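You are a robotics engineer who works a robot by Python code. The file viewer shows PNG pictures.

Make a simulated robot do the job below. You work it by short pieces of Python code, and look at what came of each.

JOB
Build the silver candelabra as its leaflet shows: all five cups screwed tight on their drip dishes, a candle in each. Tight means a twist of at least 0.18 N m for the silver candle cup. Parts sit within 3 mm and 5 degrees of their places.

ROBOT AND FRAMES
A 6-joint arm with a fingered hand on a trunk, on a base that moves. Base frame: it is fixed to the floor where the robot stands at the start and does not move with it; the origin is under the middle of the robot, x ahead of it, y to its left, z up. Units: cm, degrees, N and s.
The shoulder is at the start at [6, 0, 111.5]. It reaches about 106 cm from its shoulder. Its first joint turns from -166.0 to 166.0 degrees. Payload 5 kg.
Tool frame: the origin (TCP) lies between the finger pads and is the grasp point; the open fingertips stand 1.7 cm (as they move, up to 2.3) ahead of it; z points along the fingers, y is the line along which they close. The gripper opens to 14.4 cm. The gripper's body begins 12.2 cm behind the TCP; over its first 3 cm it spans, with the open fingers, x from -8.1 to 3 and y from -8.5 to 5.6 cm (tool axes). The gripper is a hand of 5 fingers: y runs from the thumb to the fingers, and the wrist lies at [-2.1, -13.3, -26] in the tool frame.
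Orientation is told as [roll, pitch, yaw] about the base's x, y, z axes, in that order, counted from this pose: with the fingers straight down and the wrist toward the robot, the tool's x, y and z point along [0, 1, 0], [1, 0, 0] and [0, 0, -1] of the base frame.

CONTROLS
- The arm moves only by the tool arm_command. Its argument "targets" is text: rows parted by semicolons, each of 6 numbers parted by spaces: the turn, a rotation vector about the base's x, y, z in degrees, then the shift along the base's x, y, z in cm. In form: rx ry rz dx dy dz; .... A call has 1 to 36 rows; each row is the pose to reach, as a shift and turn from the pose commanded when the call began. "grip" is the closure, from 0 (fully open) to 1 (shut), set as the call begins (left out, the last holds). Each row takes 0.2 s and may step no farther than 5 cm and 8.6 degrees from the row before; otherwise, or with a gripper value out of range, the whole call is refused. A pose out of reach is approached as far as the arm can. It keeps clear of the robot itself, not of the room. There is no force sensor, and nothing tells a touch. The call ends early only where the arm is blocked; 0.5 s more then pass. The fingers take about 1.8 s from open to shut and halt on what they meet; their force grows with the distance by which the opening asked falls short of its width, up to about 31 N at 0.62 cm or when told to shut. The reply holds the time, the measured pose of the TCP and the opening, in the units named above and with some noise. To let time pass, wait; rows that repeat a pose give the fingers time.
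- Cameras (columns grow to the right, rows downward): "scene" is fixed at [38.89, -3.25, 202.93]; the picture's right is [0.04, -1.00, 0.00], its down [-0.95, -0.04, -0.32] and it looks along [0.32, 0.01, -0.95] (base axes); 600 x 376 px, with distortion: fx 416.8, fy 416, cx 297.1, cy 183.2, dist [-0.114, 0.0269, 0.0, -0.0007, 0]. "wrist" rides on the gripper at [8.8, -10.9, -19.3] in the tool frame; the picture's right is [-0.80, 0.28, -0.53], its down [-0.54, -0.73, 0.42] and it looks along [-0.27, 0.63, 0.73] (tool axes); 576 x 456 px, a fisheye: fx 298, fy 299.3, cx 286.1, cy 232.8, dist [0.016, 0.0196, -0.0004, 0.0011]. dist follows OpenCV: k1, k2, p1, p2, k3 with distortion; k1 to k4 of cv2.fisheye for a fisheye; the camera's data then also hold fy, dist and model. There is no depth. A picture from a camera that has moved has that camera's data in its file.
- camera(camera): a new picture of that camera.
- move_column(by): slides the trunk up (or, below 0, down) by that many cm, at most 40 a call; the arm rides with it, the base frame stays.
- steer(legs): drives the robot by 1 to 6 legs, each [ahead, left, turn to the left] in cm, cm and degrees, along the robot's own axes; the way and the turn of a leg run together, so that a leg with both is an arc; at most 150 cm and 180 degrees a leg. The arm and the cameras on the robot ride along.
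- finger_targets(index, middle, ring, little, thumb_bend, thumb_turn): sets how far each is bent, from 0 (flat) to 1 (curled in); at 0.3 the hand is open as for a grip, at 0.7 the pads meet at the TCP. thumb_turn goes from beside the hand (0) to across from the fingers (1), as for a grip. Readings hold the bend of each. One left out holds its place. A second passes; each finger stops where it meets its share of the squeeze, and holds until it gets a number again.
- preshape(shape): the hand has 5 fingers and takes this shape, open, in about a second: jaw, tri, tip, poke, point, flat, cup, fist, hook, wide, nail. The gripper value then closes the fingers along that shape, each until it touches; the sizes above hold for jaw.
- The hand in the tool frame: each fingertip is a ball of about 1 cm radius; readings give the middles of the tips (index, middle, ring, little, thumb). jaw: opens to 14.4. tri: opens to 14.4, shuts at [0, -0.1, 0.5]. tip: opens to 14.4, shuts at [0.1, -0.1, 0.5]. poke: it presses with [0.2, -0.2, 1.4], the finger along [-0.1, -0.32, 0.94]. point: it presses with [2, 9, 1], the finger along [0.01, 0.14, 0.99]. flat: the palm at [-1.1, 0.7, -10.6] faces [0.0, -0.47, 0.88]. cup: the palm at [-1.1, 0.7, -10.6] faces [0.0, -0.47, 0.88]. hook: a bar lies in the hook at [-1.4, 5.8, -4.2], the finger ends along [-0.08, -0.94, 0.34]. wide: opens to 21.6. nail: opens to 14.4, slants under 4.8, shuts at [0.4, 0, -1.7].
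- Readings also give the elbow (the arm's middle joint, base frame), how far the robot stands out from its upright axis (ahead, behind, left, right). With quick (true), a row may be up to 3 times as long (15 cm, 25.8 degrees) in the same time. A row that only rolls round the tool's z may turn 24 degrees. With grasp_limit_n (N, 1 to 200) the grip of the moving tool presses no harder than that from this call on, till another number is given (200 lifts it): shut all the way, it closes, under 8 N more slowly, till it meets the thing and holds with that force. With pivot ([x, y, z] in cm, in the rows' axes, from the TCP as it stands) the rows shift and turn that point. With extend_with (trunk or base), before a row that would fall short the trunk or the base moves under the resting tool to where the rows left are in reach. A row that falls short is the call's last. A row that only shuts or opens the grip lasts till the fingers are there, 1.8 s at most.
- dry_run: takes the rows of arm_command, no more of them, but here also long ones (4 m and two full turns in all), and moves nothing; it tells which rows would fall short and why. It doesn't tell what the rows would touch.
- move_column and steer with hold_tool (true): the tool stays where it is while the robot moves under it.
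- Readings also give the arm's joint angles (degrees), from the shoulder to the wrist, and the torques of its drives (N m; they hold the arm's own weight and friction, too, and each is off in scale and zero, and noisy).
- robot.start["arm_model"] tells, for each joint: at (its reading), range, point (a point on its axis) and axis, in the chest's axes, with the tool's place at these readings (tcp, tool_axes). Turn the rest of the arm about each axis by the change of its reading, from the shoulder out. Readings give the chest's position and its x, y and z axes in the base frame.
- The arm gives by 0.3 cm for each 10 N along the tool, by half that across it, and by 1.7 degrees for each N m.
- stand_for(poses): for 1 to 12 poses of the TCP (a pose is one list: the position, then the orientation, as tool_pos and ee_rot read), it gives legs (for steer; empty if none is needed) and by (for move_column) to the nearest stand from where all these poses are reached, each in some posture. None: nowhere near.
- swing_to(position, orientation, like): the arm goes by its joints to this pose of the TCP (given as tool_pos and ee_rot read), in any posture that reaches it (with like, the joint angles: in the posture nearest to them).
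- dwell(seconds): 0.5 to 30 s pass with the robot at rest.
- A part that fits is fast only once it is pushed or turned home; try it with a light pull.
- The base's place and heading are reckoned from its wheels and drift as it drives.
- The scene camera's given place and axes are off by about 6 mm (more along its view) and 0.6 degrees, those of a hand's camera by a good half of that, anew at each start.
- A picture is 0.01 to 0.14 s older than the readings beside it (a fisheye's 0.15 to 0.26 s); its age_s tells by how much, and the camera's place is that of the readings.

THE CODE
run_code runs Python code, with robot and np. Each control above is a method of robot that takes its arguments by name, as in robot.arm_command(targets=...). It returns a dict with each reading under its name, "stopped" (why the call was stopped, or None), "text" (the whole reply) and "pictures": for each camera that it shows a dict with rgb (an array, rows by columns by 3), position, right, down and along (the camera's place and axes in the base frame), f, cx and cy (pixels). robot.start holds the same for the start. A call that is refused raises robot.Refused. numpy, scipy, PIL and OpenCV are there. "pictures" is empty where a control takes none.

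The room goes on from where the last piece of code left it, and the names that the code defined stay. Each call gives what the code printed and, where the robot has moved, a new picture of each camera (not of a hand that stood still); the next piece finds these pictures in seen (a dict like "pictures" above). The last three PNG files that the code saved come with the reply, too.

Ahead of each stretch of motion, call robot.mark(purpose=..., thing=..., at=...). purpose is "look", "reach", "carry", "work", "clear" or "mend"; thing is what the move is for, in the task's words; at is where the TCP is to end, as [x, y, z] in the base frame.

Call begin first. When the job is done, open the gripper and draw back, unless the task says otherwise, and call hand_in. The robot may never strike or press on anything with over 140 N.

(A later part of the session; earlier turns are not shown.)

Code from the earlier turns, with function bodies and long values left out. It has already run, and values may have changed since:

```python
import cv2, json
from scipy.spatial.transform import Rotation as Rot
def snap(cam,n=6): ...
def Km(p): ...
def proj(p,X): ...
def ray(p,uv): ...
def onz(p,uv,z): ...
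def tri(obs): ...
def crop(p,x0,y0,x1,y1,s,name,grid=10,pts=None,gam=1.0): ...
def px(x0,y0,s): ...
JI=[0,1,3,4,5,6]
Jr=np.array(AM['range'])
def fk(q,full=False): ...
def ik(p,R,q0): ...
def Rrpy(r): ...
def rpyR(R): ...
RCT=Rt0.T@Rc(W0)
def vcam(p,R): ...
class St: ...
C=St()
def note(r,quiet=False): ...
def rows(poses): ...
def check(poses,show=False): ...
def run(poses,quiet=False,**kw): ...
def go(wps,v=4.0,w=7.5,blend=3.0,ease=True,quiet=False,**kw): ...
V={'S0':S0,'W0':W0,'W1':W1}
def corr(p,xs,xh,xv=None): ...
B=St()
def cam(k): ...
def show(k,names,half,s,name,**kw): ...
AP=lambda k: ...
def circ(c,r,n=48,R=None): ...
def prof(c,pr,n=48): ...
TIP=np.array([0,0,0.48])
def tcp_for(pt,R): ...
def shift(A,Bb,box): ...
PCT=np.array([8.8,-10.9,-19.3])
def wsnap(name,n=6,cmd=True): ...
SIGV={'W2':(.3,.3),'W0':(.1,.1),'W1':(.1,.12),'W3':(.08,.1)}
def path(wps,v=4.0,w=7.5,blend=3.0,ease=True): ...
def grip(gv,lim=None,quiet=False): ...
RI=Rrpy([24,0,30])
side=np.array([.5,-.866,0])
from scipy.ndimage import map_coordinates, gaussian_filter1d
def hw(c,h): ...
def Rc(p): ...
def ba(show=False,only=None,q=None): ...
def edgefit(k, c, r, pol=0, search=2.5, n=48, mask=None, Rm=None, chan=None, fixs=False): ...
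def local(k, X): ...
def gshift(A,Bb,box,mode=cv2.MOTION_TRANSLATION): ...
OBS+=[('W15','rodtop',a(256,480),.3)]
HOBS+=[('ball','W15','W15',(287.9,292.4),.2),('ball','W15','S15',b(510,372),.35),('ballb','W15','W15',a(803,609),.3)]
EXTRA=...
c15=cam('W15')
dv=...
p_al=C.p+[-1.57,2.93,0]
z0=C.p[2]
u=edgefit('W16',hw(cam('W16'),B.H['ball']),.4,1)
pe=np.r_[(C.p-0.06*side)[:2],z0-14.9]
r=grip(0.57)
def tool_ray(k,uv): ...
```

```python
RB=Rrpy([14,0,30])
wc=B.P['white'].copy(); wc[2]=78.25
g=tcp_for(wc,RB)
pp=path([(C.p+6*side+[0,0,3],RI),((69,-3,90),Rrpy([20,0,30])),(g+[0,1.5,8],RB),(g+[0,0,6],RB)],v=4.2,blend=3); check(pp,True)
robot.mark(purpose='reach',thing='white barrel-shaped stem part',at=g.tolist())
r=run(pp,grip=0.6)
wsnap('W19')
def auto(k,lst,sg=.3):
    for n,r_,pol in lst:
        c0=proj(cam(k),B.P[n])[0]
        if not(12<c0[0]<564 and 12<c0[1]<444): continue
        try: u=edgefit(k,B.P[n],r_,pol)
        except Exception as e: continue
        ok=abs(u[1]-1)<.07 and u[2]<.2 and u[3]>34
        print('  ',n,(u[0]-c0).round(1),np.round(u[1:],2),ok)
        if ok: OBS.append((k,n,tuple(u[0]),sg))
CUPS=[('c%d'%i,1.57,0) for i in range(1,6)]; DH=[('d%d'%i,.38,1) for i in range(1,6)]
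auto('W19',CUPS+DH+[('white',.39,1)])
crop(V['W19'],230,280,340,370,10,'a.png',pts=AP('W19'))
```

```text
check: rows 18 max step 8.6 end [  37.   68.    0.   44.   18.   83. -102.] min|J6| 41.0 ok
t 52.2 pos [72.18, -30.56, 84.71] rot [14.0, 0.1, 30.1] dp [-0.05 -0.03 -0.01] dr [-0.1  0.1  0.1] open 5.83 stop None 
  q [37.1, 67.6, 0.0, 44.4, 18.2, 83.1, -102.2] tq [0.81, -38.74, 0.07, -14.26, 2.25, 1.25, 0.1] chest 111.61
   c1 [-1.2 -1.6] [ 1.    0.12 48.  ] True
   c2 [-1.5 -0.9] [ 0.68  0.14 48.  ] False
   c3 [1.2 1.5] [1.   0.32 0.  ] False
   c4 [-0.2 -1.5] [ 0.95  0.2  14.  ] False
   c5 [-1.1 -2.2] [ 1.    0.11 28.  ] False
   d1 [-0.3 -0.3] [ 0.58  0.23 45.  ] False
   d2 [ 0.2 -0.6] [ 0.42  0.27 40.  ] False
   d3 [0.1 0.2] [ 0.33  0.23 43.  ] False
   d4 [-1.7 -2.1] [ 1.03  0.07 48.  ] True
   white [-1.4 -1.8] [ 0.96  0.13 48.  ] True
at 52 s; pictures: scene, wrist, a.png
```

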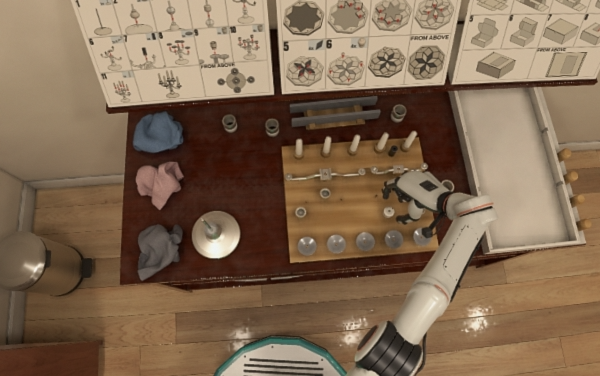

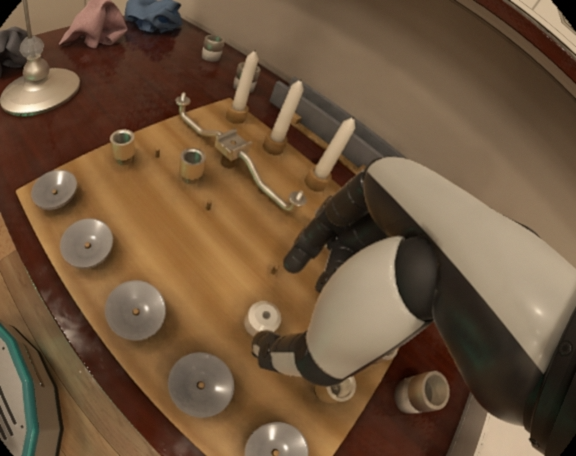

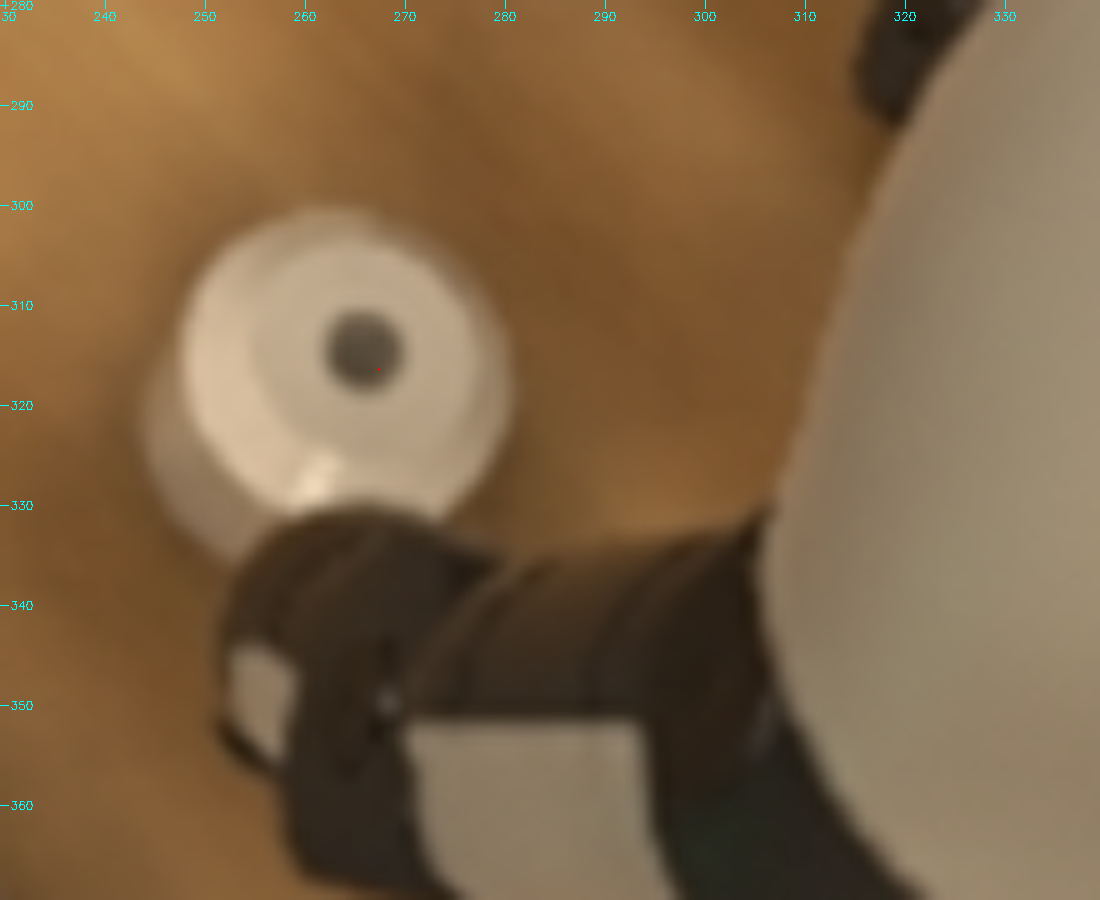

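```python
_edgefit=edgefit
def edgefit(k,c,r,pol=0,coarse=4,n=48,Rm=None,**kw):
    cm=cam(k); g=V[k]['rgbf'].mean(2) if kw.get('chan') is None else V[k]['rgbf']@np.array(kw['chan'],float)
    g=np.log(np.maximum(g,0)+20); g=cv2.GaussianBlur(g,(0,0),.5); gy,gx=np.gradient(g)
    pts=proj(cm,circ(c,r,n,Rm)); c0=proj(cm,c)[0]
    t=np.roll(pts,-1,0)-np.roll(pts,1,0); nr=np.c_[t[:,1],-t[:,0]]; nr/=np.linalg.norm(nr,axis=1)[:,None]; nr*=np.sign(((pts-c0)*nr).sum(1))[:,None]
    ds=np.arange(-coarse,coarse+.01,.5); D=np.array([(a,b) for a in ds for b in ds]); Q=pts[None]+D[:,None,:]
    d=map_coordinates(gx,[Q[...,1],Q[...,0]],order=1,mode='nearest')*nr[:,0]+map_coordinates(gy,[Q[...,1],Q[...,0]],order=1,mode='nearest')*nr[:,1]
    d=np.abs(d) if pol==0 else d*pol
    w=kw['mask'](pts) if kw.get('mask') else 1
    best=D[(np.clip(d,-.1,.1)*w).sum(1).argmax()]
    c2=dict(cm); c2['cx']=cm['cx']+best[0]; c2['cy']=cm['cy']+best[1]; c2['rgbf']=V[k]['rgbf']
    return _edgefit(c2,c,r,pol,search=kw.pop('search',1.3),n=n,Rm=Rm,**kw)
CUPS=[('c%d'%i,1.57,-1) for i in range(1,6)]
OBS[:]=[o for o in OBS if o[0]!='W19']; SIGV['W19']=(.12,.12)
auto('W19',CUPS+DH+[('white',.39,1)])
ba(only=['white'])
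wl=local('W19',B.P['white']); print(wl,B.xv['W19'].round(2))
g=tcp_for(wl+[0,0,-1.5],RB)
r=go([(g+[0,0,3],RB),(g,RB)],v=2.5)
wsnap('W20'); SIGV['W20']=(.12,.12)
print(proj(cam('W20'),V['W20']['tp']+V['W20']['tR']@TIP+[0,0,1.5]))
auto('W20',CUPS+DH+[('white',.39,1)])
crop(V['W20'],245,260,325,340,10,'a.png',pts=AP('W20'),grid=5)
```

```text
c1 [-1.2 -1.7] [ 1.    0.12 48.  ] True
   c2 [-1.5 -1.1] [ 0.93  0.2  25.  ] False
   c3 [-2.2 -3.3] [0.97 0.33 0.  ] False
   c4 [-1.  -3.5] [ 1.09  0.22 16.  ] False
   c5 [-1.1 -2.2] [ 1.   0.1 27. ] False
   d1 [-0.3 -0.4] [ 0.59  0.22 48.  ] False
   d2 [-1.2 -2.1] [ 1.01  0.09 37.  ] True
   d3 [-1.6 -2.4] [ 1.03  0.07 38.  ] True
   d4 [-1.7 -2.1] [ 1.03  0.07 48.  ] True
   white [-1.4 -1.8] [ 0.96  0.13 48.  ] True
xs [ 0.17  0.05  0.49 -0.21  0.11 -0.57] xh [-0.11 -0.02  0.16  0.1   0.03  0.12] sd [0.09 0.12 0.16 0.09 0.09 0.08] rms 0.37
white [ 72.13 -30.42  79.77] [0.15 0.1  0.3 ]
[ 72.17851972 -30.21307426  79.83352805] [ 0.01 -0.15 -0.06 -0.07  0.   -0.05]
t 53.7 pos [72.29, -30.44, 78.89] rot [14.1, 0.1, 30.1] dp [ 0.05 -0.13  0.09] dr [0.  0.1 0.1] open 5.83 stop None 
  q [37.0, 73.1, 0.0, 42.8, 20.6, 79.5, -103.5] tq [0.63, -39.62, -0.17, -13.11, 2.37, 1.22, -0.06] chest 111.61
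[[288.30304511 292.24332912]]
   c1 [0.5 0.2] [ 1.    0.17 48.  ] True
   c2 [-0.3  0.6] [ 0.91  0.16 22.  ] False
   c3 [-24.6   1.6] [2.44 0.3  7.  ] False
   c4 [1.4 2.1] [ 0.89  0.29 29.  ] False
   c5 [1.  0.2] [ 0.99  0.17 40.  ] True
   d1 [1.2 1.2] [ 0.76  0.27 48.  ] False
   d2 [0.8 0.5] [ 0.96  0.09 36.  ] True
   d3 [0.8 0.6] [ 0.99  0.1  41.  ] True
   d4 [0.9 0.7] [ 0.97  0.09 36.  ] True
   white [0.8 0.8] [ 0.97  0.14 48.  ] True
at 54 s; pictures: scene, wrist, a.png
```

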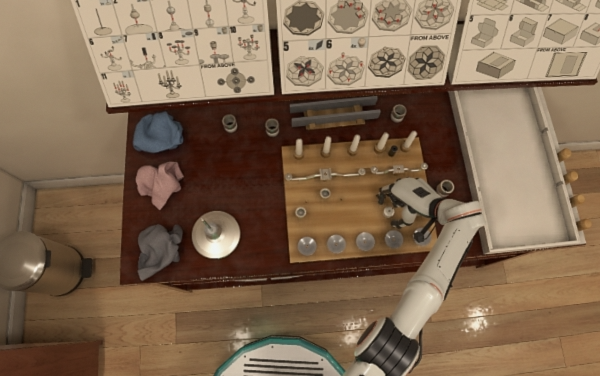

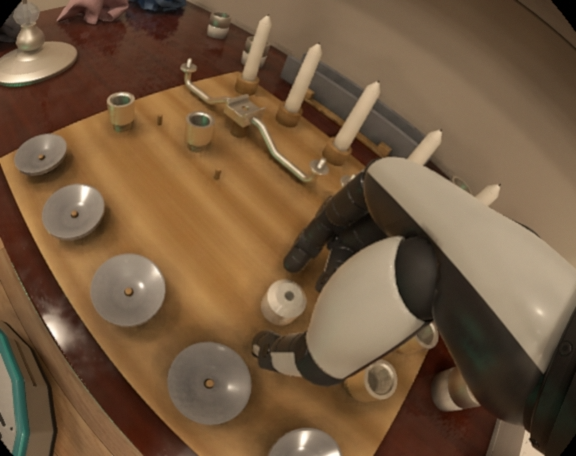

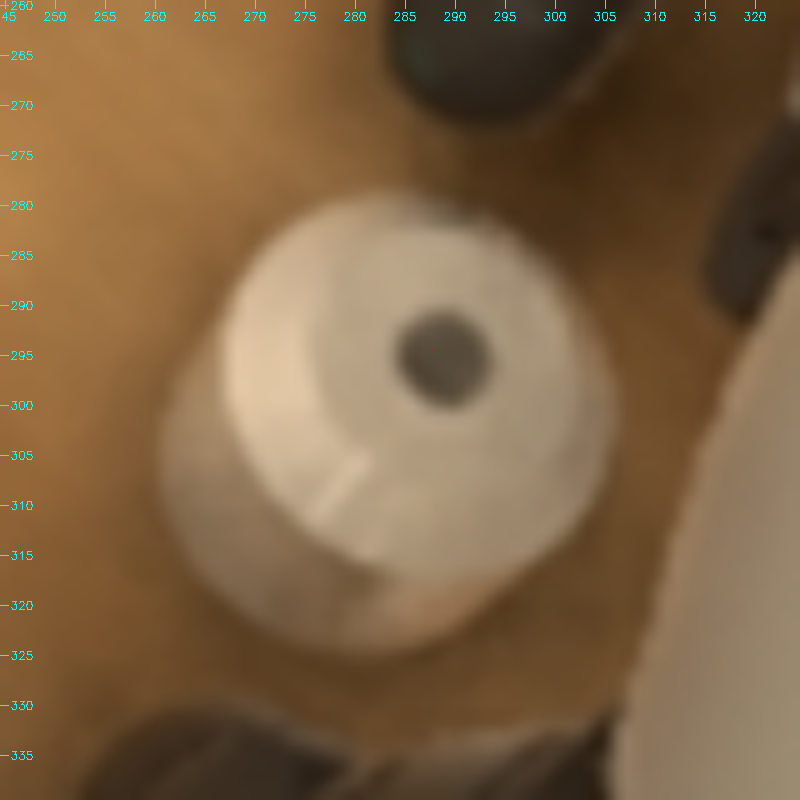

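```python
r=grip(1.0,10); print(r['fingertips'])
wsnap('W21'); print(edgefit('W21',B.P['white'],.38,1))
robot.mark(purpose='carry',thing='white barrel-shaped stem part',at=[63,22,88.2])
tgt=tcp_for(B.P['rodtop']+3.0*side+[0,0,2.4],RB)
pp=path([(C.p+[0,0,8],RB),((69,-3,97),RB),(tgt+3*side,RB),(tgt,RB)],v=4.2,blend=4); check(pp,True)
r=run(pp); print(r['fingertips'])
wsnap('W22'); V['S22']=snap('scene',6)
B.H['white']=Rc(cam('W20')).T@(B.P['white']-cam('W20')['position'])
u=edgefit('W22',hw(cam('W22'),B.H['white']),.38,1); print(u)
crop(V['W22'],228,268,318,338,15,'a.png',pts=AP('W22'),grid=5)
crop(V['S22'],195,198,222,228,32,'b.png',grid=5)
```

```text
t 56.0 pos [72.29, -30.43, 78.87] rot [14.1, 0.1, 30.1] dp [ 0.05 -0.12  0.07] dr [0.  0.1 0.1] open 2.92 stop None 
  q [37.0, 73.1, 0.0, 42.8, 20.6, 79.4, -103.5] tq [0.85, -39.46, 0.62, -13.89, 2.33, 1.28, 0.0] chest 111.61
[[0.16, 2.36, 0.55], [-1.26, -0.48, -7.51], [-3.49, -0.94, -8.58], [-5.13, -1.11, -9.33], [0.04, -2.36, 0.41]]
(array([290.99703668, 294.08402872]), np.float64(0.9801515348108352), np.float64(0.18759401281435867), 48)
check: rows 19 max step 9.1 end [ -6.  18.   0. 105.  37.  41. -64.] min|J6| 41.0 ok
t 60.8 pos [64.34, 19.42, 99.92] rot [14.0, 0.2, 30.0] dp [-0.05 -0.13 -0.01] dr [-0.1  0.2  0. ] open 2.74 stop None 
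  q [-6.1, 18.2, 0.0, 105.0, 36.7, 40.9, -64.2] tq [1.17, -26.59, 0.18, -15.1, 1.45, -0.01, -0.01] chest 111.64
[[-0.02, 2.35, 0.43], [-1.17, -0.23, -8.39], [-3.6, -0.7, -9.38], [-5.16, -0.83, -9.99], [0.04, -2.36, 0.41]]
(array([291.34132809, 294.4470183 ]), np.float64(0.9831025608073429), np.float64(0.0969162445695782), 48)
at 61 s; pictures: scene, wrist, a.png, b.png
```

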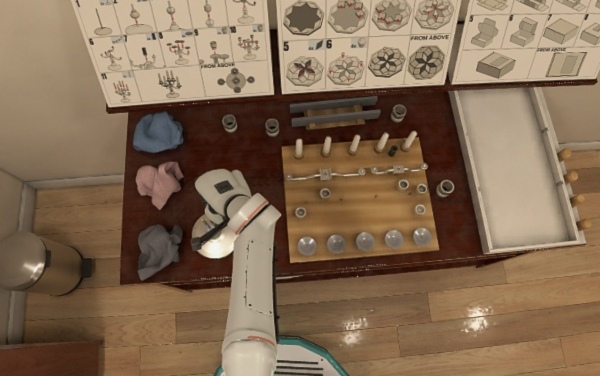

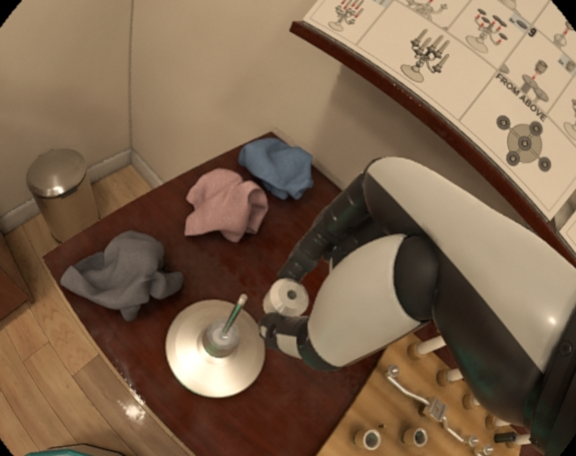

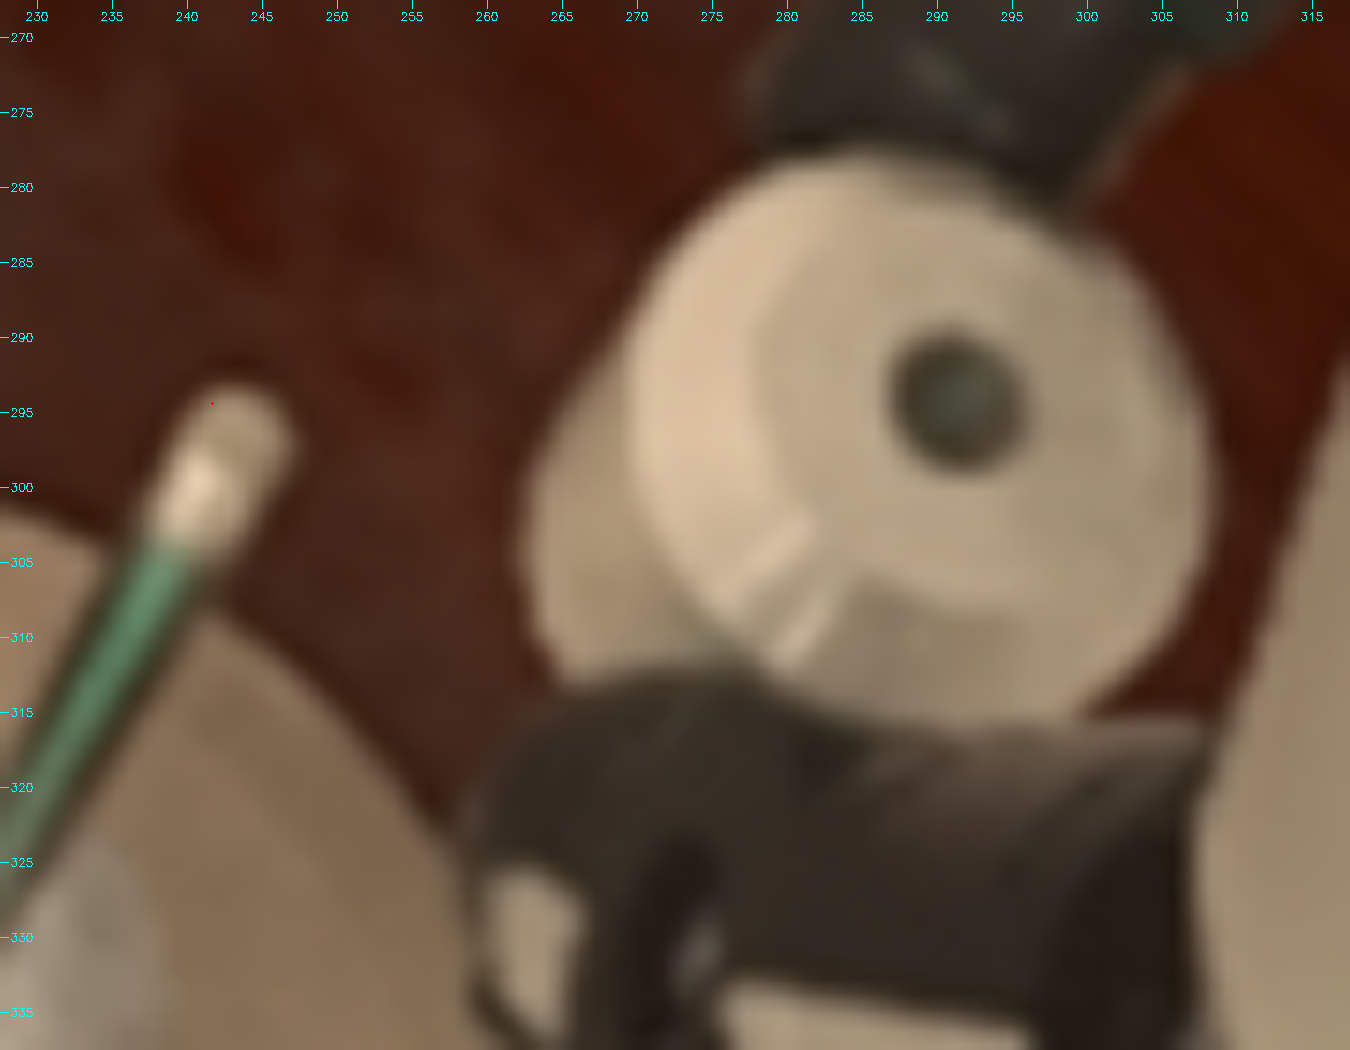

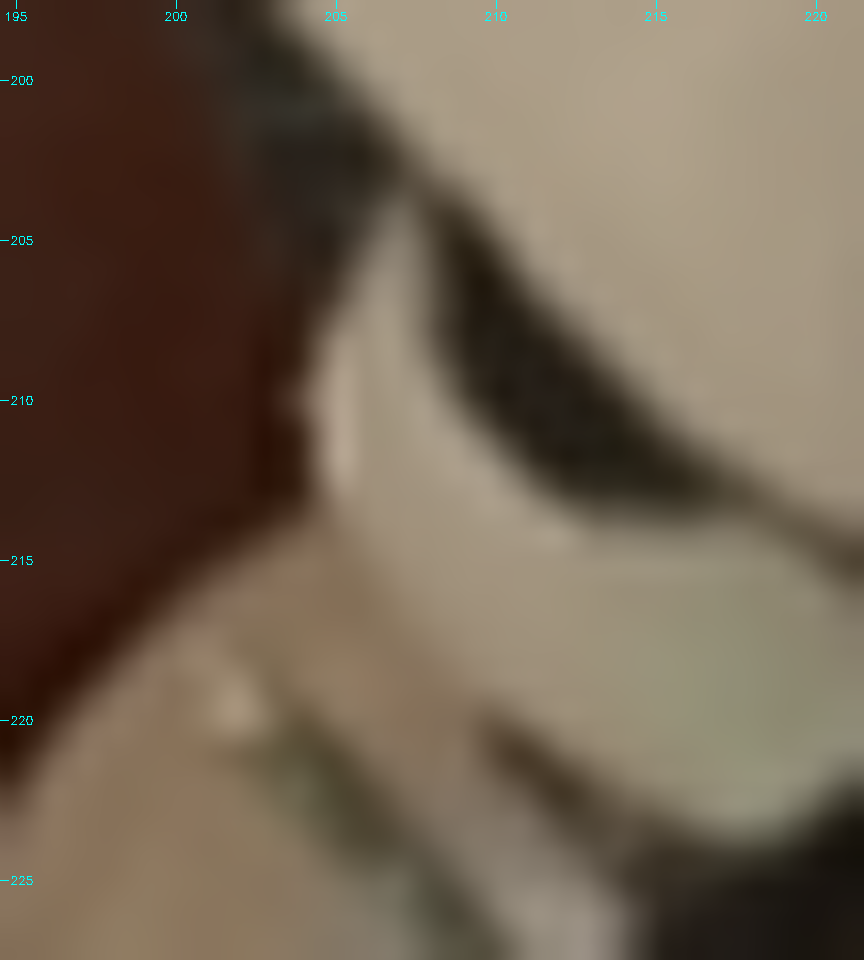

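```python
a=px(228,268,15)
OBS+=[('W22','rodtop',a(238,433),.35)]
auto('W22',CUPS[:2])
HOBS+=[('white','W22','W22',(291.34,294.45),.2)]
def h2tool(h,xh=None):
    xh=B.xh if xh is None else xh
    return PCT+RCT@(xh[:3]+Rot.from_rotvec(np.radians(xh[3:])).as_matrix()@h)
EXTRA+=[lambda P,H,c:(hw(c['W20'],H['white'])[2]-P['white'][2])/.06]
dv=ba(only=['rodtop','white'],q=lambda P,H,c:P['rodtop']-hw(c['W22'],H['white']))
print(B.xv['W22'].round(2), h2tool(B.H['white']).round(2), C.p+dv)
```

```text
c1 [0.8 1.1] [ 1.   0.1 48. ] True
   c2 [0.8 1.2] [ 1.    0.17 48.  ] True
xs [ 0.17  0.03  0.47 -0.19  0.12 -0.57] xh [-0.07 -0.1   0.09  0.12  0.03  0.12] sd [0.09 0.12 0.15 0.09 0.09 0.07] rms 0.37
rodtop [62.86 22.21 97.21] [0.09 0.08 0.2 ]
white [ 72.16 -30.43  79.87] [0.14 0.09 0.28]
query [-1.624  2.715 -3.769] sd [0.133 0.044 0.234]
[-0.01  0.12  0.01  0.05 -0.01  0.05] [ 0.09  0.02 -1.06] [62.76974836 22.26908127 96.16251931]
at 61 s; pictures: none, as the robot has not moved
```

```python
p_al=C.p+[-1.60,2.73,0]; z0=C.p[2]
r=go([(p_al,RB),(p_al+[0,0,-1.6],RB)],v=[2,0.5],blend=0)
wsnap('W23')
u=edgefit('W23',hw(cam('W23'),B.H['white']),.38,1); print(u,r['fingertips'])
crop(V['W23'],228,268,318,368,11,'a.png',pts=AP('W23'),grid=5)
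```

```text
t 62.7 pos [62.81, 22.14, 98.25] rot [14.0, 0.2, 30.1] dp [ 0.02 -0.14 -0.08] dr [-0.1  0.2  0.1] open 2.73 stop None 
  q [-9.4, 17.8, 0.0, 108.0, 40.0, 36.4, -63.3] tq [0.42, -25.87, 0.11, -14.48, 1.28, -0.23, 0.07] chest 111.64
(array([291.37552759, 294.40085796]), np.float64(0.9874986687060836), np.float64(0.11861510578105333), 48) [[-0.02, 2.35, 0.43], [-1.17, -0.23, -8.39], [-3.6, -0.7, -9.38], [-5.16, -0.83, -9.99], [0.04, -2.36, 0.41]]
at 63 s; pictures: scene, wrist, a.png
```

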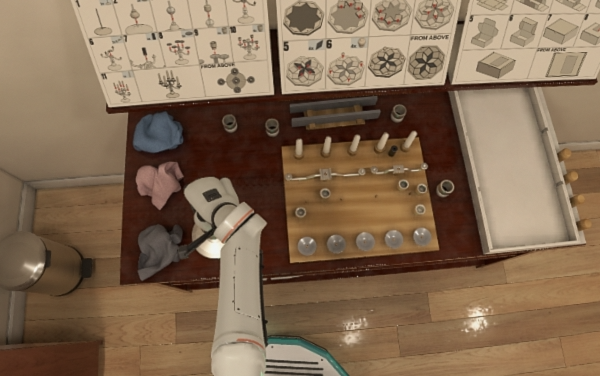

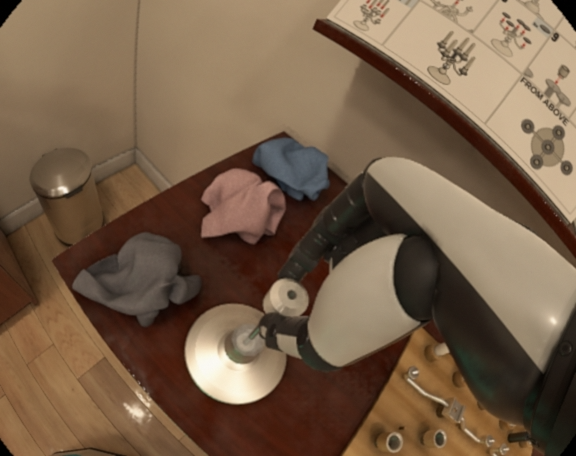

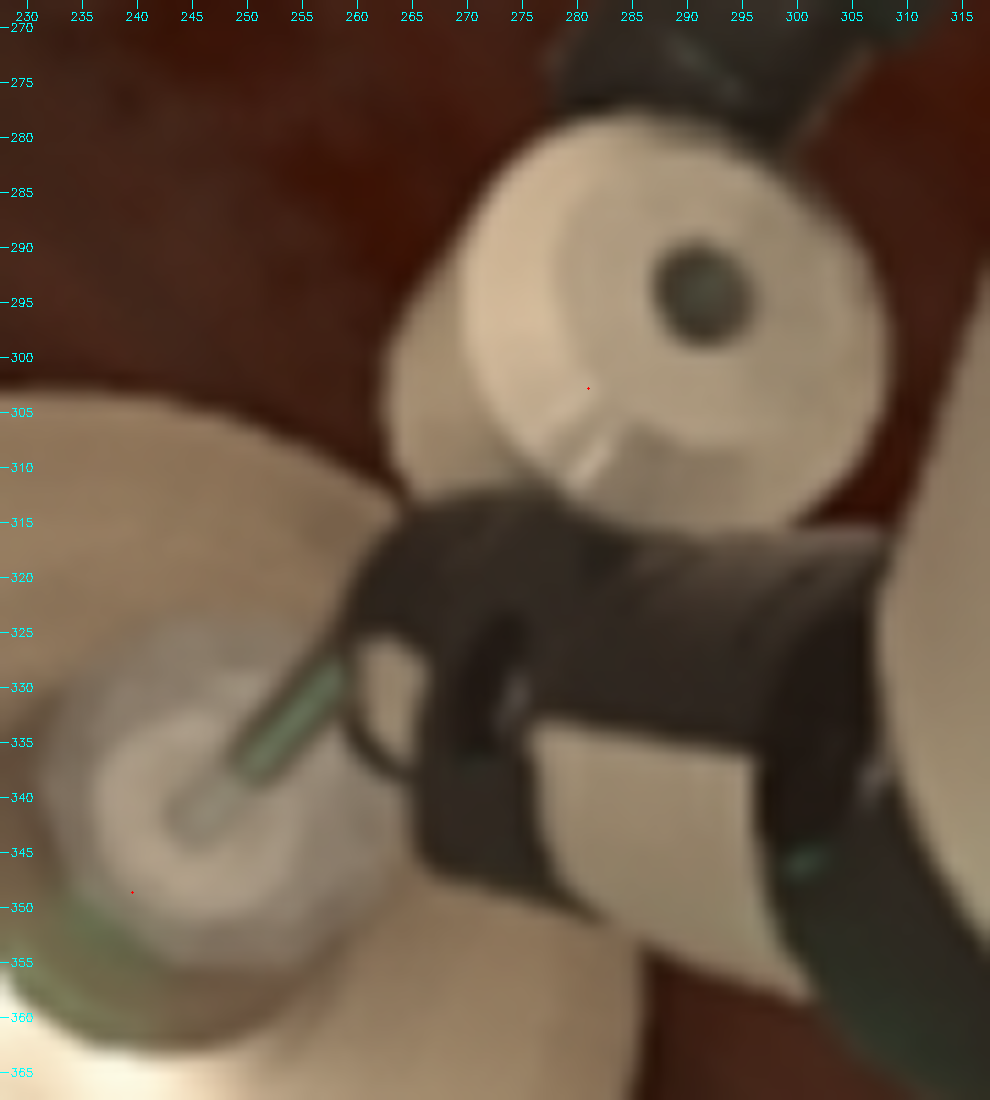

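```python
def z_on_axis(k,uv,xy):
    zs=np.arange(74,110,.02); P=np.c_[np.tile(xy[:2],(len(zs),1)),zs]; e=np.linalg.norm(proj(cam(k),P)-uv,axis=1); return round(zs[e.argmin()],2),round(e.min(),2)
print(z_on_axis('W23',(251,336.5),B.P['rodtop']))
pe=np.r_[C.p[:2],z0-(97.21+0.57-86.15)]
r=go([(np.r_[pe[:2],C.p[2]-2],RB),(pe,RB)],v=[1.2,1.9],blend=0)
wsnap('W24')
robot.mark(purpose='clear',thing='white barrel-shaped stem part',at=(C.p+6*side+[0,0,5]).tolist())
r=grip(0.6)
wsnap('W25')
crop(V['W24'],235,200,345,350,6,'a.png',pts=AP('W24')); crop(V['W25'],235,200,345,350,6,'b.png',pts=AP('W25'))
for n in ['L_l','L_c','L_r','S_l','S_c','S_r','blk']: print(n,B.P[n].round(2),B.sd[n].round(2))
d=B.P['L_l']-B.P['L_r']; print(np.degrees(np.arctan2(d[1],d[0])),np.linalg.norm(d))
d=B.P['S_l']-B.P['S_r']; print(np.degrees(np.arctan2(d[1],d[0])),np.linalg.norm(d))
for tl,yaw in [(10,7),(14,7),(10,20),(10,30),(10,97)]:
    R=Rrpy([tl,0,yaw]); q=C.q
    out=[]
    for z in [100,95,90]:
        q,e=ik(np.array([62.9,22.2,z]),R,q); out.append(q[4:].round(0).tolist())
    print(tl,yaw,out)
```

```text
(np.float64(85.92), np.float64(0.24))
t 64.8 pos [62.75, 22.28, 88.2] rot [14.0, -0.1, 29.8] dp [-0.04 -0.   -0.1 ] dr [ 0.  -0.1 -0.2] open 2.74 stop None 
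  q [-9.5, 27.4, 0.0, 111.0, 63.0, 28.4, -84.4] tq [1.47, -26.46, 0.04, -12.82, 0.87, 0.12, -0.11] chest 111.64
t 66.7 pos [62.75, 22.24, 88.2] rot [14.0, -0.2, 29.8] dp [-0.04 -0.04 -0.1 ] dr [ 0.1 -0.2 -0.2] open 5.66 stop None 
  q [-9.5, 27.4, 0.0, 111.1, 63.2, 28.3, -84.6] tq [0.92, -27.66, 0.34, -12.7, 0.96, 0.51, 0.05] chest 111.64
L_l [81.3  0.9 80.6] [0.11 0.09 0.21]
L_c [ 82.78 -10.47  80.73] [0.11 0.09 0.21]
L_r [ 84.2  -21.88  80.73] [0.14 0.1  0.24]
S_l [ 84.75 -25.58  81.68] [0.19 0.11 0.27]
S_c [ 85.7  -33.42  80.68] [0.48 0.26 0.54]
S_r [ 86.91 -41.47  81.58] [0.17 0.13 0.25]
blk [ 92.26 -32.09  81.38] [0.24 0.15 0.27]
97.24369816518633 22.960382025568915
97.73929750148609 16.029967814512613
10 7 [[1.0, 20.0, 4.0], [6.0, 12.0, 2.0], [22.0, 5.0, -10.0]]
14 7 [[17.0, 19.0, -11.0], [32.0, 12.0, -22.0], [68.0, 8.0, -56.0]]
10 20 [[26.0, 26.0, -36.0], [39.0, 20.0, -46.0], [58.0, 16.0, -65.0]]
10 30 [[33.0, 34.0, -56.0], [43.0, 29.0, -65.0], [56.0, 25.0, -77.0]]
10 97 [[8.0, 97.0, -125.0], [11.0, 92.0, -126.0], [14.0, 87.0, -127.0]]
at 67 s; pictures: scene, wrist, a.png, b.png
```

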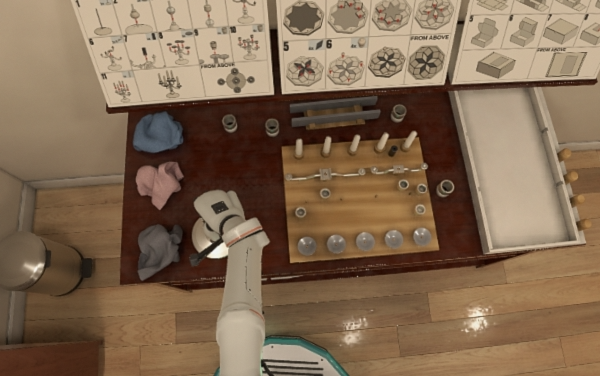

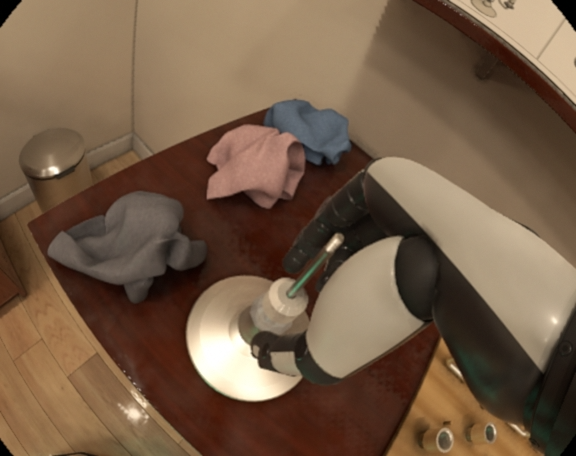

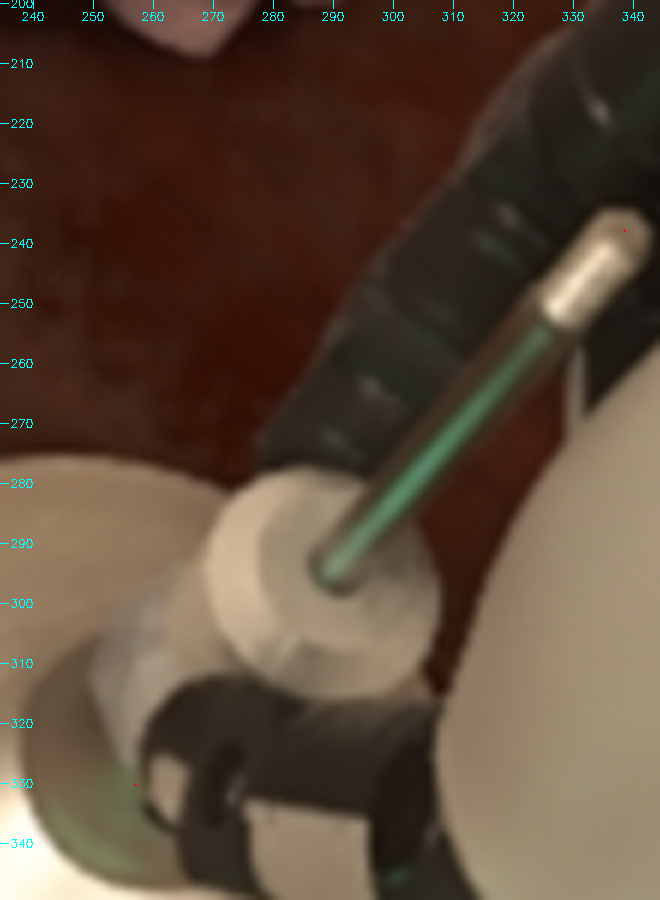

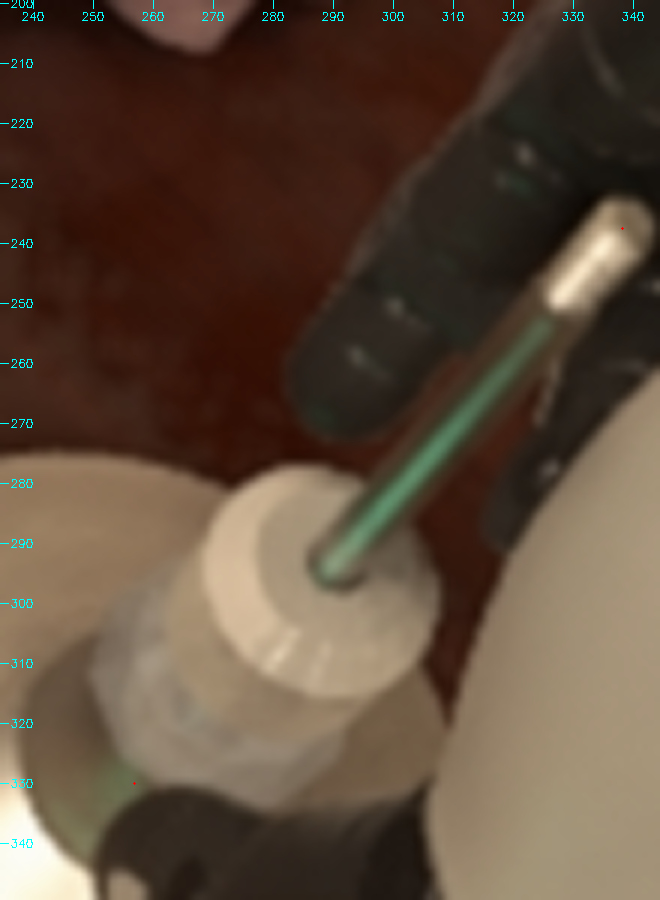

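```python
def ikm(p,R,q0=None):
    best=None
    for q in ([q0] if q0 is not None else [])+[np.array([0,30,0,90,0,40,0.]),np.array([20,50,0,60,30,60,-60.]),np.array([-20,20,0,100,-40,50,50.])]:
        q,e=ik(np.array(p,float),R,q)
        if e<.05 and q[5]>0 and q[3]>0: return q,e
        if best is None or e<best[1]: best=(q,e)
    return best
rod=B.P['rodtop']; uL=np.array([np.cos(np.radians(97)),np.sin(np.radians(97)),0]); uS=np.array([uL[1],-uL[0],0])
sites={'centre':rod+[0,0,1.5],'left':rod+11.5*uL+[0,0,-3.5],'right':rod-11.5*uL+[0,0,-3.5],'far':rod+8*uS+[0,0,-1.5],'near':rod-8*uS+[0,0,-1.5]}
picks={'Lhub':([82.8,-10.5,80.5],[10,0,7]),'Shub':([85.7,-33.4,80.5],[10,0,7]),'blk':([92.3,-32.1,80.5],[0,0,-60]),'k5':([94.8,-36.8,87],[0,0,-10]),'k5up':([94.8,-36.8,92],[0,0,-10]),'d5':([64.6,-40.8,79],[0,0,7]),'d1':([60.2,-5.9,79],[0,0,7]),'c4':([79.7,-40.9,79.5],[0,0,7]),'rodL':([62.9,22.2,90],[10,0,7])}
for bx,by,dz in [(12,-5,-15),(12,-5,-25),(10,-8,-22),(12,-5,-32)]:
    CH=np.array([bx,by,111.5+dz]); print('base',bx,by,dz)
    print('  ',{k:ikm(p,Rrpy(r))[0][[1,3,4,5,6]].round(0).astype(int).tolist()+[round(ikm(p,Rrpy(r))[1],1)] for k,(p,r) in picks.items()})
    for k,p in sites.items():
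        q0,e=ikm(p,Rrpy([0,0,20])); lim=[]; m6=99
        for sg in (1,-1):
            q=q0.copy(); y=20
            while abs(y-20)<260:
                q2,e=ik(p,Rrpy([0,0,y+sg*5]),q)
                if e>.05 or (q2[JI]<Jr[JI,0]+3).any() or (q2[JI]>Jr[JI,1]-3).any() or q2[3]<20: break
                q=q2;y+=sg*5; m6=min(m6,abs(q[5]))
            lim.append(y)
        print('    ',k,lim,round(m6),q0.round(0))
CH=np.array([0,0,111.5])
print(onz(cam('S0'),[(120,283),(300,269),(486,256)],75.3).round(1))
```

```text
base 12 -5 -15
   {'Lhub': [26, 101, 38, 34, -63, np.float64(0.0)], 'Shub': [44, 70, 26, 57, -76, np.float64(0.0)], 'blk': [47, 65, -51, 55, 52, np.float64(0.0)], 'k5': [50, 49, 0, 53, -37, np.float64(0.0)], 'k5up': [50, 43, -4, 61, -38, np.float64(0.0)], 'd5': [23, 105, 38, 48, -105, np.float64(0.0)], 'd1': [-9, 145, 49, 14, -68, np.float64(0.0)], 'c4': [38, 80, 28, 48, -85, np.float64(0.0)], 'rodL': [-6, 126, -23, 27, 32, np.float64(0.0)]}
     centre [140, -110] 43 [-32.  -9.   0. 115. -23.  45.   7.]
     left [155, -100] 36 [-45.   3.   0. 110. -37.  42.  31.]
     right [130, -205] 35 [-15. -12.   0. 125.  -3.  35. -19.]
     far [140, -105] 39 [-28.   4.   0. 105. -18.  40.   3.]
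     near [145, -190] 40 [-38. -20.   0. 128. -29.  43.  18.]
base 12 -5 -25
   {'Lhub': [19, 95, 23, 45, -52, np.float64(0.0)], 'Shub': [40, 64, 18, 68, -70, np.float64(0.0)], 'blk': [43, 57, -49, 66, 40, np.float64(0.0)], 'k5': [52, 32, -8, 71, -39, np.float64(0.0)], 'k5up': [54, 22, -12, 80, -40, np.float64(0.7)], 'd5': [16, 100, 26, 58, -96, np.float64(0.0)], 'd1': [-20, 138, 14, 32, -41, np.float64(0.0)], 'c4': [33, 74, 18, 59, -79, np.float64(0.0)], 'rodL': [-11, 116, -22, 44, 21, np.float64(0.0)]}
     centre [135, -85] 60 [-32. -10.   0. 102. -25.  61.  -1.]
     left [150, -75] 52 [-45.  -0.   0.  99. -35.  57.  19.]
     right [125, -115] 52 [-15. -15.   0. 113.  -9.  52. -21.]
     far [130, -85] 56 [-28.   2.   0.  93. -21.  56.  -5.]
     near [140, -95] 57 [-38. -22.   0. 116. -30.  60.   7.]
base 10 -8 -22
   {'Lhub': [22, 94, 24, 40, -49, np.float64(0.0)], 'Shub': [41, 66, 20, 62, -68, np.float64(0.0)], 'blk': [46, 56, -51, 66, 44, np.float64(0.0)], 'k5': [53, 36, -8, 66, -34, np.float64(0.0)], 'k5up': [63, 10, -16, 84, -38, np.float64(0.0)], 'd5': [16, 104, 30, 51, -94, np.float64(0.0)], 'd1': [-14, 138, 12, 23, -31, np.float64(0.0)], 'c4': [34, 77, 21, 53, -77, np.float64(0.0)], 'rodL': [-5, 114, -24, 39, 27, np.float64(0.0)]}
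     centre [140, -85] 55 [-34.  -5.   0. 101. -26.  56.   3.]
     left [150, -75] 48 [-46.   6.   0.  96. -36.  54.  22.]
     right [130, -115] 47 [-18. -10.   0. 113. -11.  47. -15.]
     far [130, -80] 52 [-30.   7.   0.  91. -22.  52.  -0.]
     near [145, -100] 51 [-40. -16.   0. 115. -31.  54.  13.]
base 12 -5 -32
   {'Lhub': [16, 89, 15, 54, -48, np.float64(0.0)], 'Shub': [39, 55, 12, 77, -67, np.float64(0.0)], 'blk': [43, 48, -50, 77, 31, np.float64(0.0)], 'k5': [53, 21, -13, 83, -40, np.float64(1.5)], 'k5up': [52, 19, -15, 88, -41, np.float64(3.7)], 'd5': [13, 94, 19, 67, -91, np.float64(0.0)], 'd1': [-24, 131, 5, 44, -37, np.float64(0.0)], 'c4': [31, 67, 12, 68, -76, np.float64(0.0)], 'rodL': [-12, 107, -23, 56, 15, np.float64(0.0)]}
     centre [130, -70] 72 [-32.  -8.   0.  90. -28.  73.  -7.]
     left [140, -65] 64 [-45.   0.   0.  88. -36.  68.  11.]
     right [120, -95] 64 [-15. -15.   0. 103. -13.  64. -24.]
     far [120, -70] 67 [-28.   3.   0.  83. -24.  68. -10.]
     near [140, -75] 68 [-38. -20.   0. 105. -32.  71.   1.]
[[ 46.1  50.3  75.3]
 [ 53.7  -4.2  75.3]
 [ 60.1 -62.1  75.3]]
at 67 s; pictures: none, as the robot has not moved
```

```python
RL=Rrpy([10,0,7.2])
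robot.mark(purpose='clear',thing='white barrel-shaped stem part',at=[69.8,-4.5,103.5])
pp=path([(C.p+6*side+[0,0,3],RB),((69.8,-4.5,103.5),RL)],v=4.2,blend=3,ease=2); check(pp,True)
r=run(pp,grip=0.58)
robot.mark(purpose='reach',thing='long arm of the candelabra',at=[81.8,-10.5,89.5])
r0=C.last
r=robot.steer(legs=[[12,-6,0]]); print(r['text'])
```

```text
check: rows 10 max step 6.6 end [ 14.  18.   0.  99.  26.  41. -54.] min|J6| 31.0 ok
t 69.7 pos [69.58, -4.52, 103.46] rot [10.0, 0.3, 7.3] dp [-0.22 -0.02 -0.04] dr [-0.   0.3  0.1] open 5.92 stop None 
  q [14.0, 17.6, 0.0, 99.6, 25.9, 41.4, -53.7] tq [0.77, -26.6, -0.07, -14.78, 1.22, -0.74, 0.07] chest 111.48
time: 71.4
tool_pos: [81.73, -10.51, 103.38]
ee_rot: [10.1, 0.2, 7.4]
opening: 5.92
shape: tip
bend: [0.53, 0.93, 0.95, 0.96, 0.54, 1.0]
fingertips: [[-0.02, 4.09, 0.6], [-1.22, -0.54, -6.75], [-3.56, -0.99, -7.89], [-5.18, -1.11, -8.72], [0.11, -4.12, 0.52]]
joint angles: [14.0, 17.6, 0.0, 99.6, 25.9, 41.5, -53.7]
joint torques: [0.91, -27.29, -0.3, -14.71, 1.28, -0.66, -0.01]
elbow: [32.18, -9.58, 144.1]
trunk travel left (down, up): [-52.4, 6.6]
robot x, y, heading: [11.96, -6.07, 0.0]
stands out: [76.9, 31.9, 31.9, 31.9]
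chest position: [12.11, -6.03, 111.45]
chest axes: [[1.0, 0.0013, -0.0013], [-0.0013, 1.0, 0.0], [0.0013, 0.0, 1.0]]
at 71 s; pictures: scene, wrist
```

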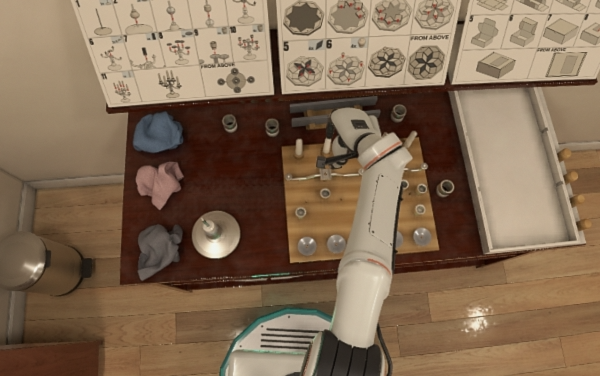

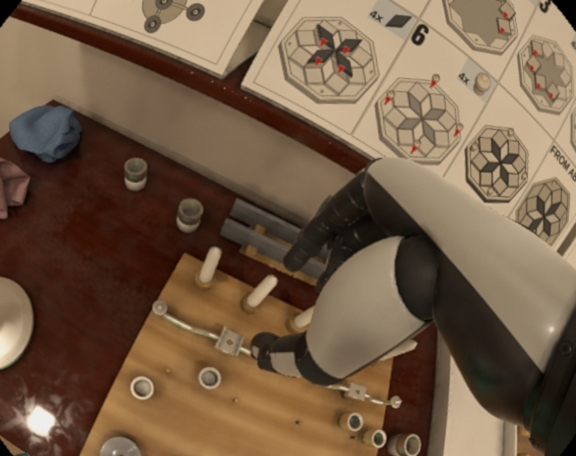

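```python
C.p=C.p+np.array([12.0,-6.02,0])
r=robot.move_column(by=-14); C.p=C.p+[0,0,-14]; CH=np.array([12,-6.02,97.5]); note(r); print(r['text'])
wsnap('W26',cmd=False); V['S26']=snap('scene',6)
crop(V['W26'],130,190,400,400,5,'a.png',pts=AP('W26'))
```

```text
t 73.6 pos [81.69, -10.43, 89.34] rot [10.2, 0.2, 7.3] dp [-0.11  0.09 -0.16] dr [0.2 0.2 0.1] open 5.92 stop None 
  q [14.0, 17.7, 0.0, 99.5, 25.9, 41.4, -53.6] tq [0.31, -26.09, 0.36, -14.94, 1.27, -0.9, 0.03] chest 97.53
time: 73.6
tool_pos: [81.69, -10.43, 89.34]
ee_rot: [10.2, 0.2, 7.3]
opening: 5.92
shape: tip
bend: [0.53, 0.93, 0.95, 0.96, 0.54, 1.0]
fingertips: [[-0.02, 4.09, 0.6], [-1.22, -0.54, -6.75], [-3.56, -0.99, -7.89], [-5.18, -1.11, -8.72], [0.11, -4.12, 0.52]]
joint angles: [14.0, 17.7, 0.0, 99.5, 25.9, 41.4, -53.6]
joint torques: [0.31, -26.09, 0.36, -14.94, 1.27, -0.9, 0.03]
elbow: [32.11, -9.77, 129.71]
trunk travel left (down, up): [-38.4, 20.6]
robot x, y, heading: [11.96, -6.07, 0.0]
stands out: [76.9, 31.9, 31.9, 31.9]
chest position: [12.14, -6.01, 97.53]
chest axes: [[1.0, 0.0013, -0.0012], [-0.0013, 1.0, -0.0001], [0.0012, 0.0001, 1.0]]
at 74 s; pictures: scene, wrist, a.png
```

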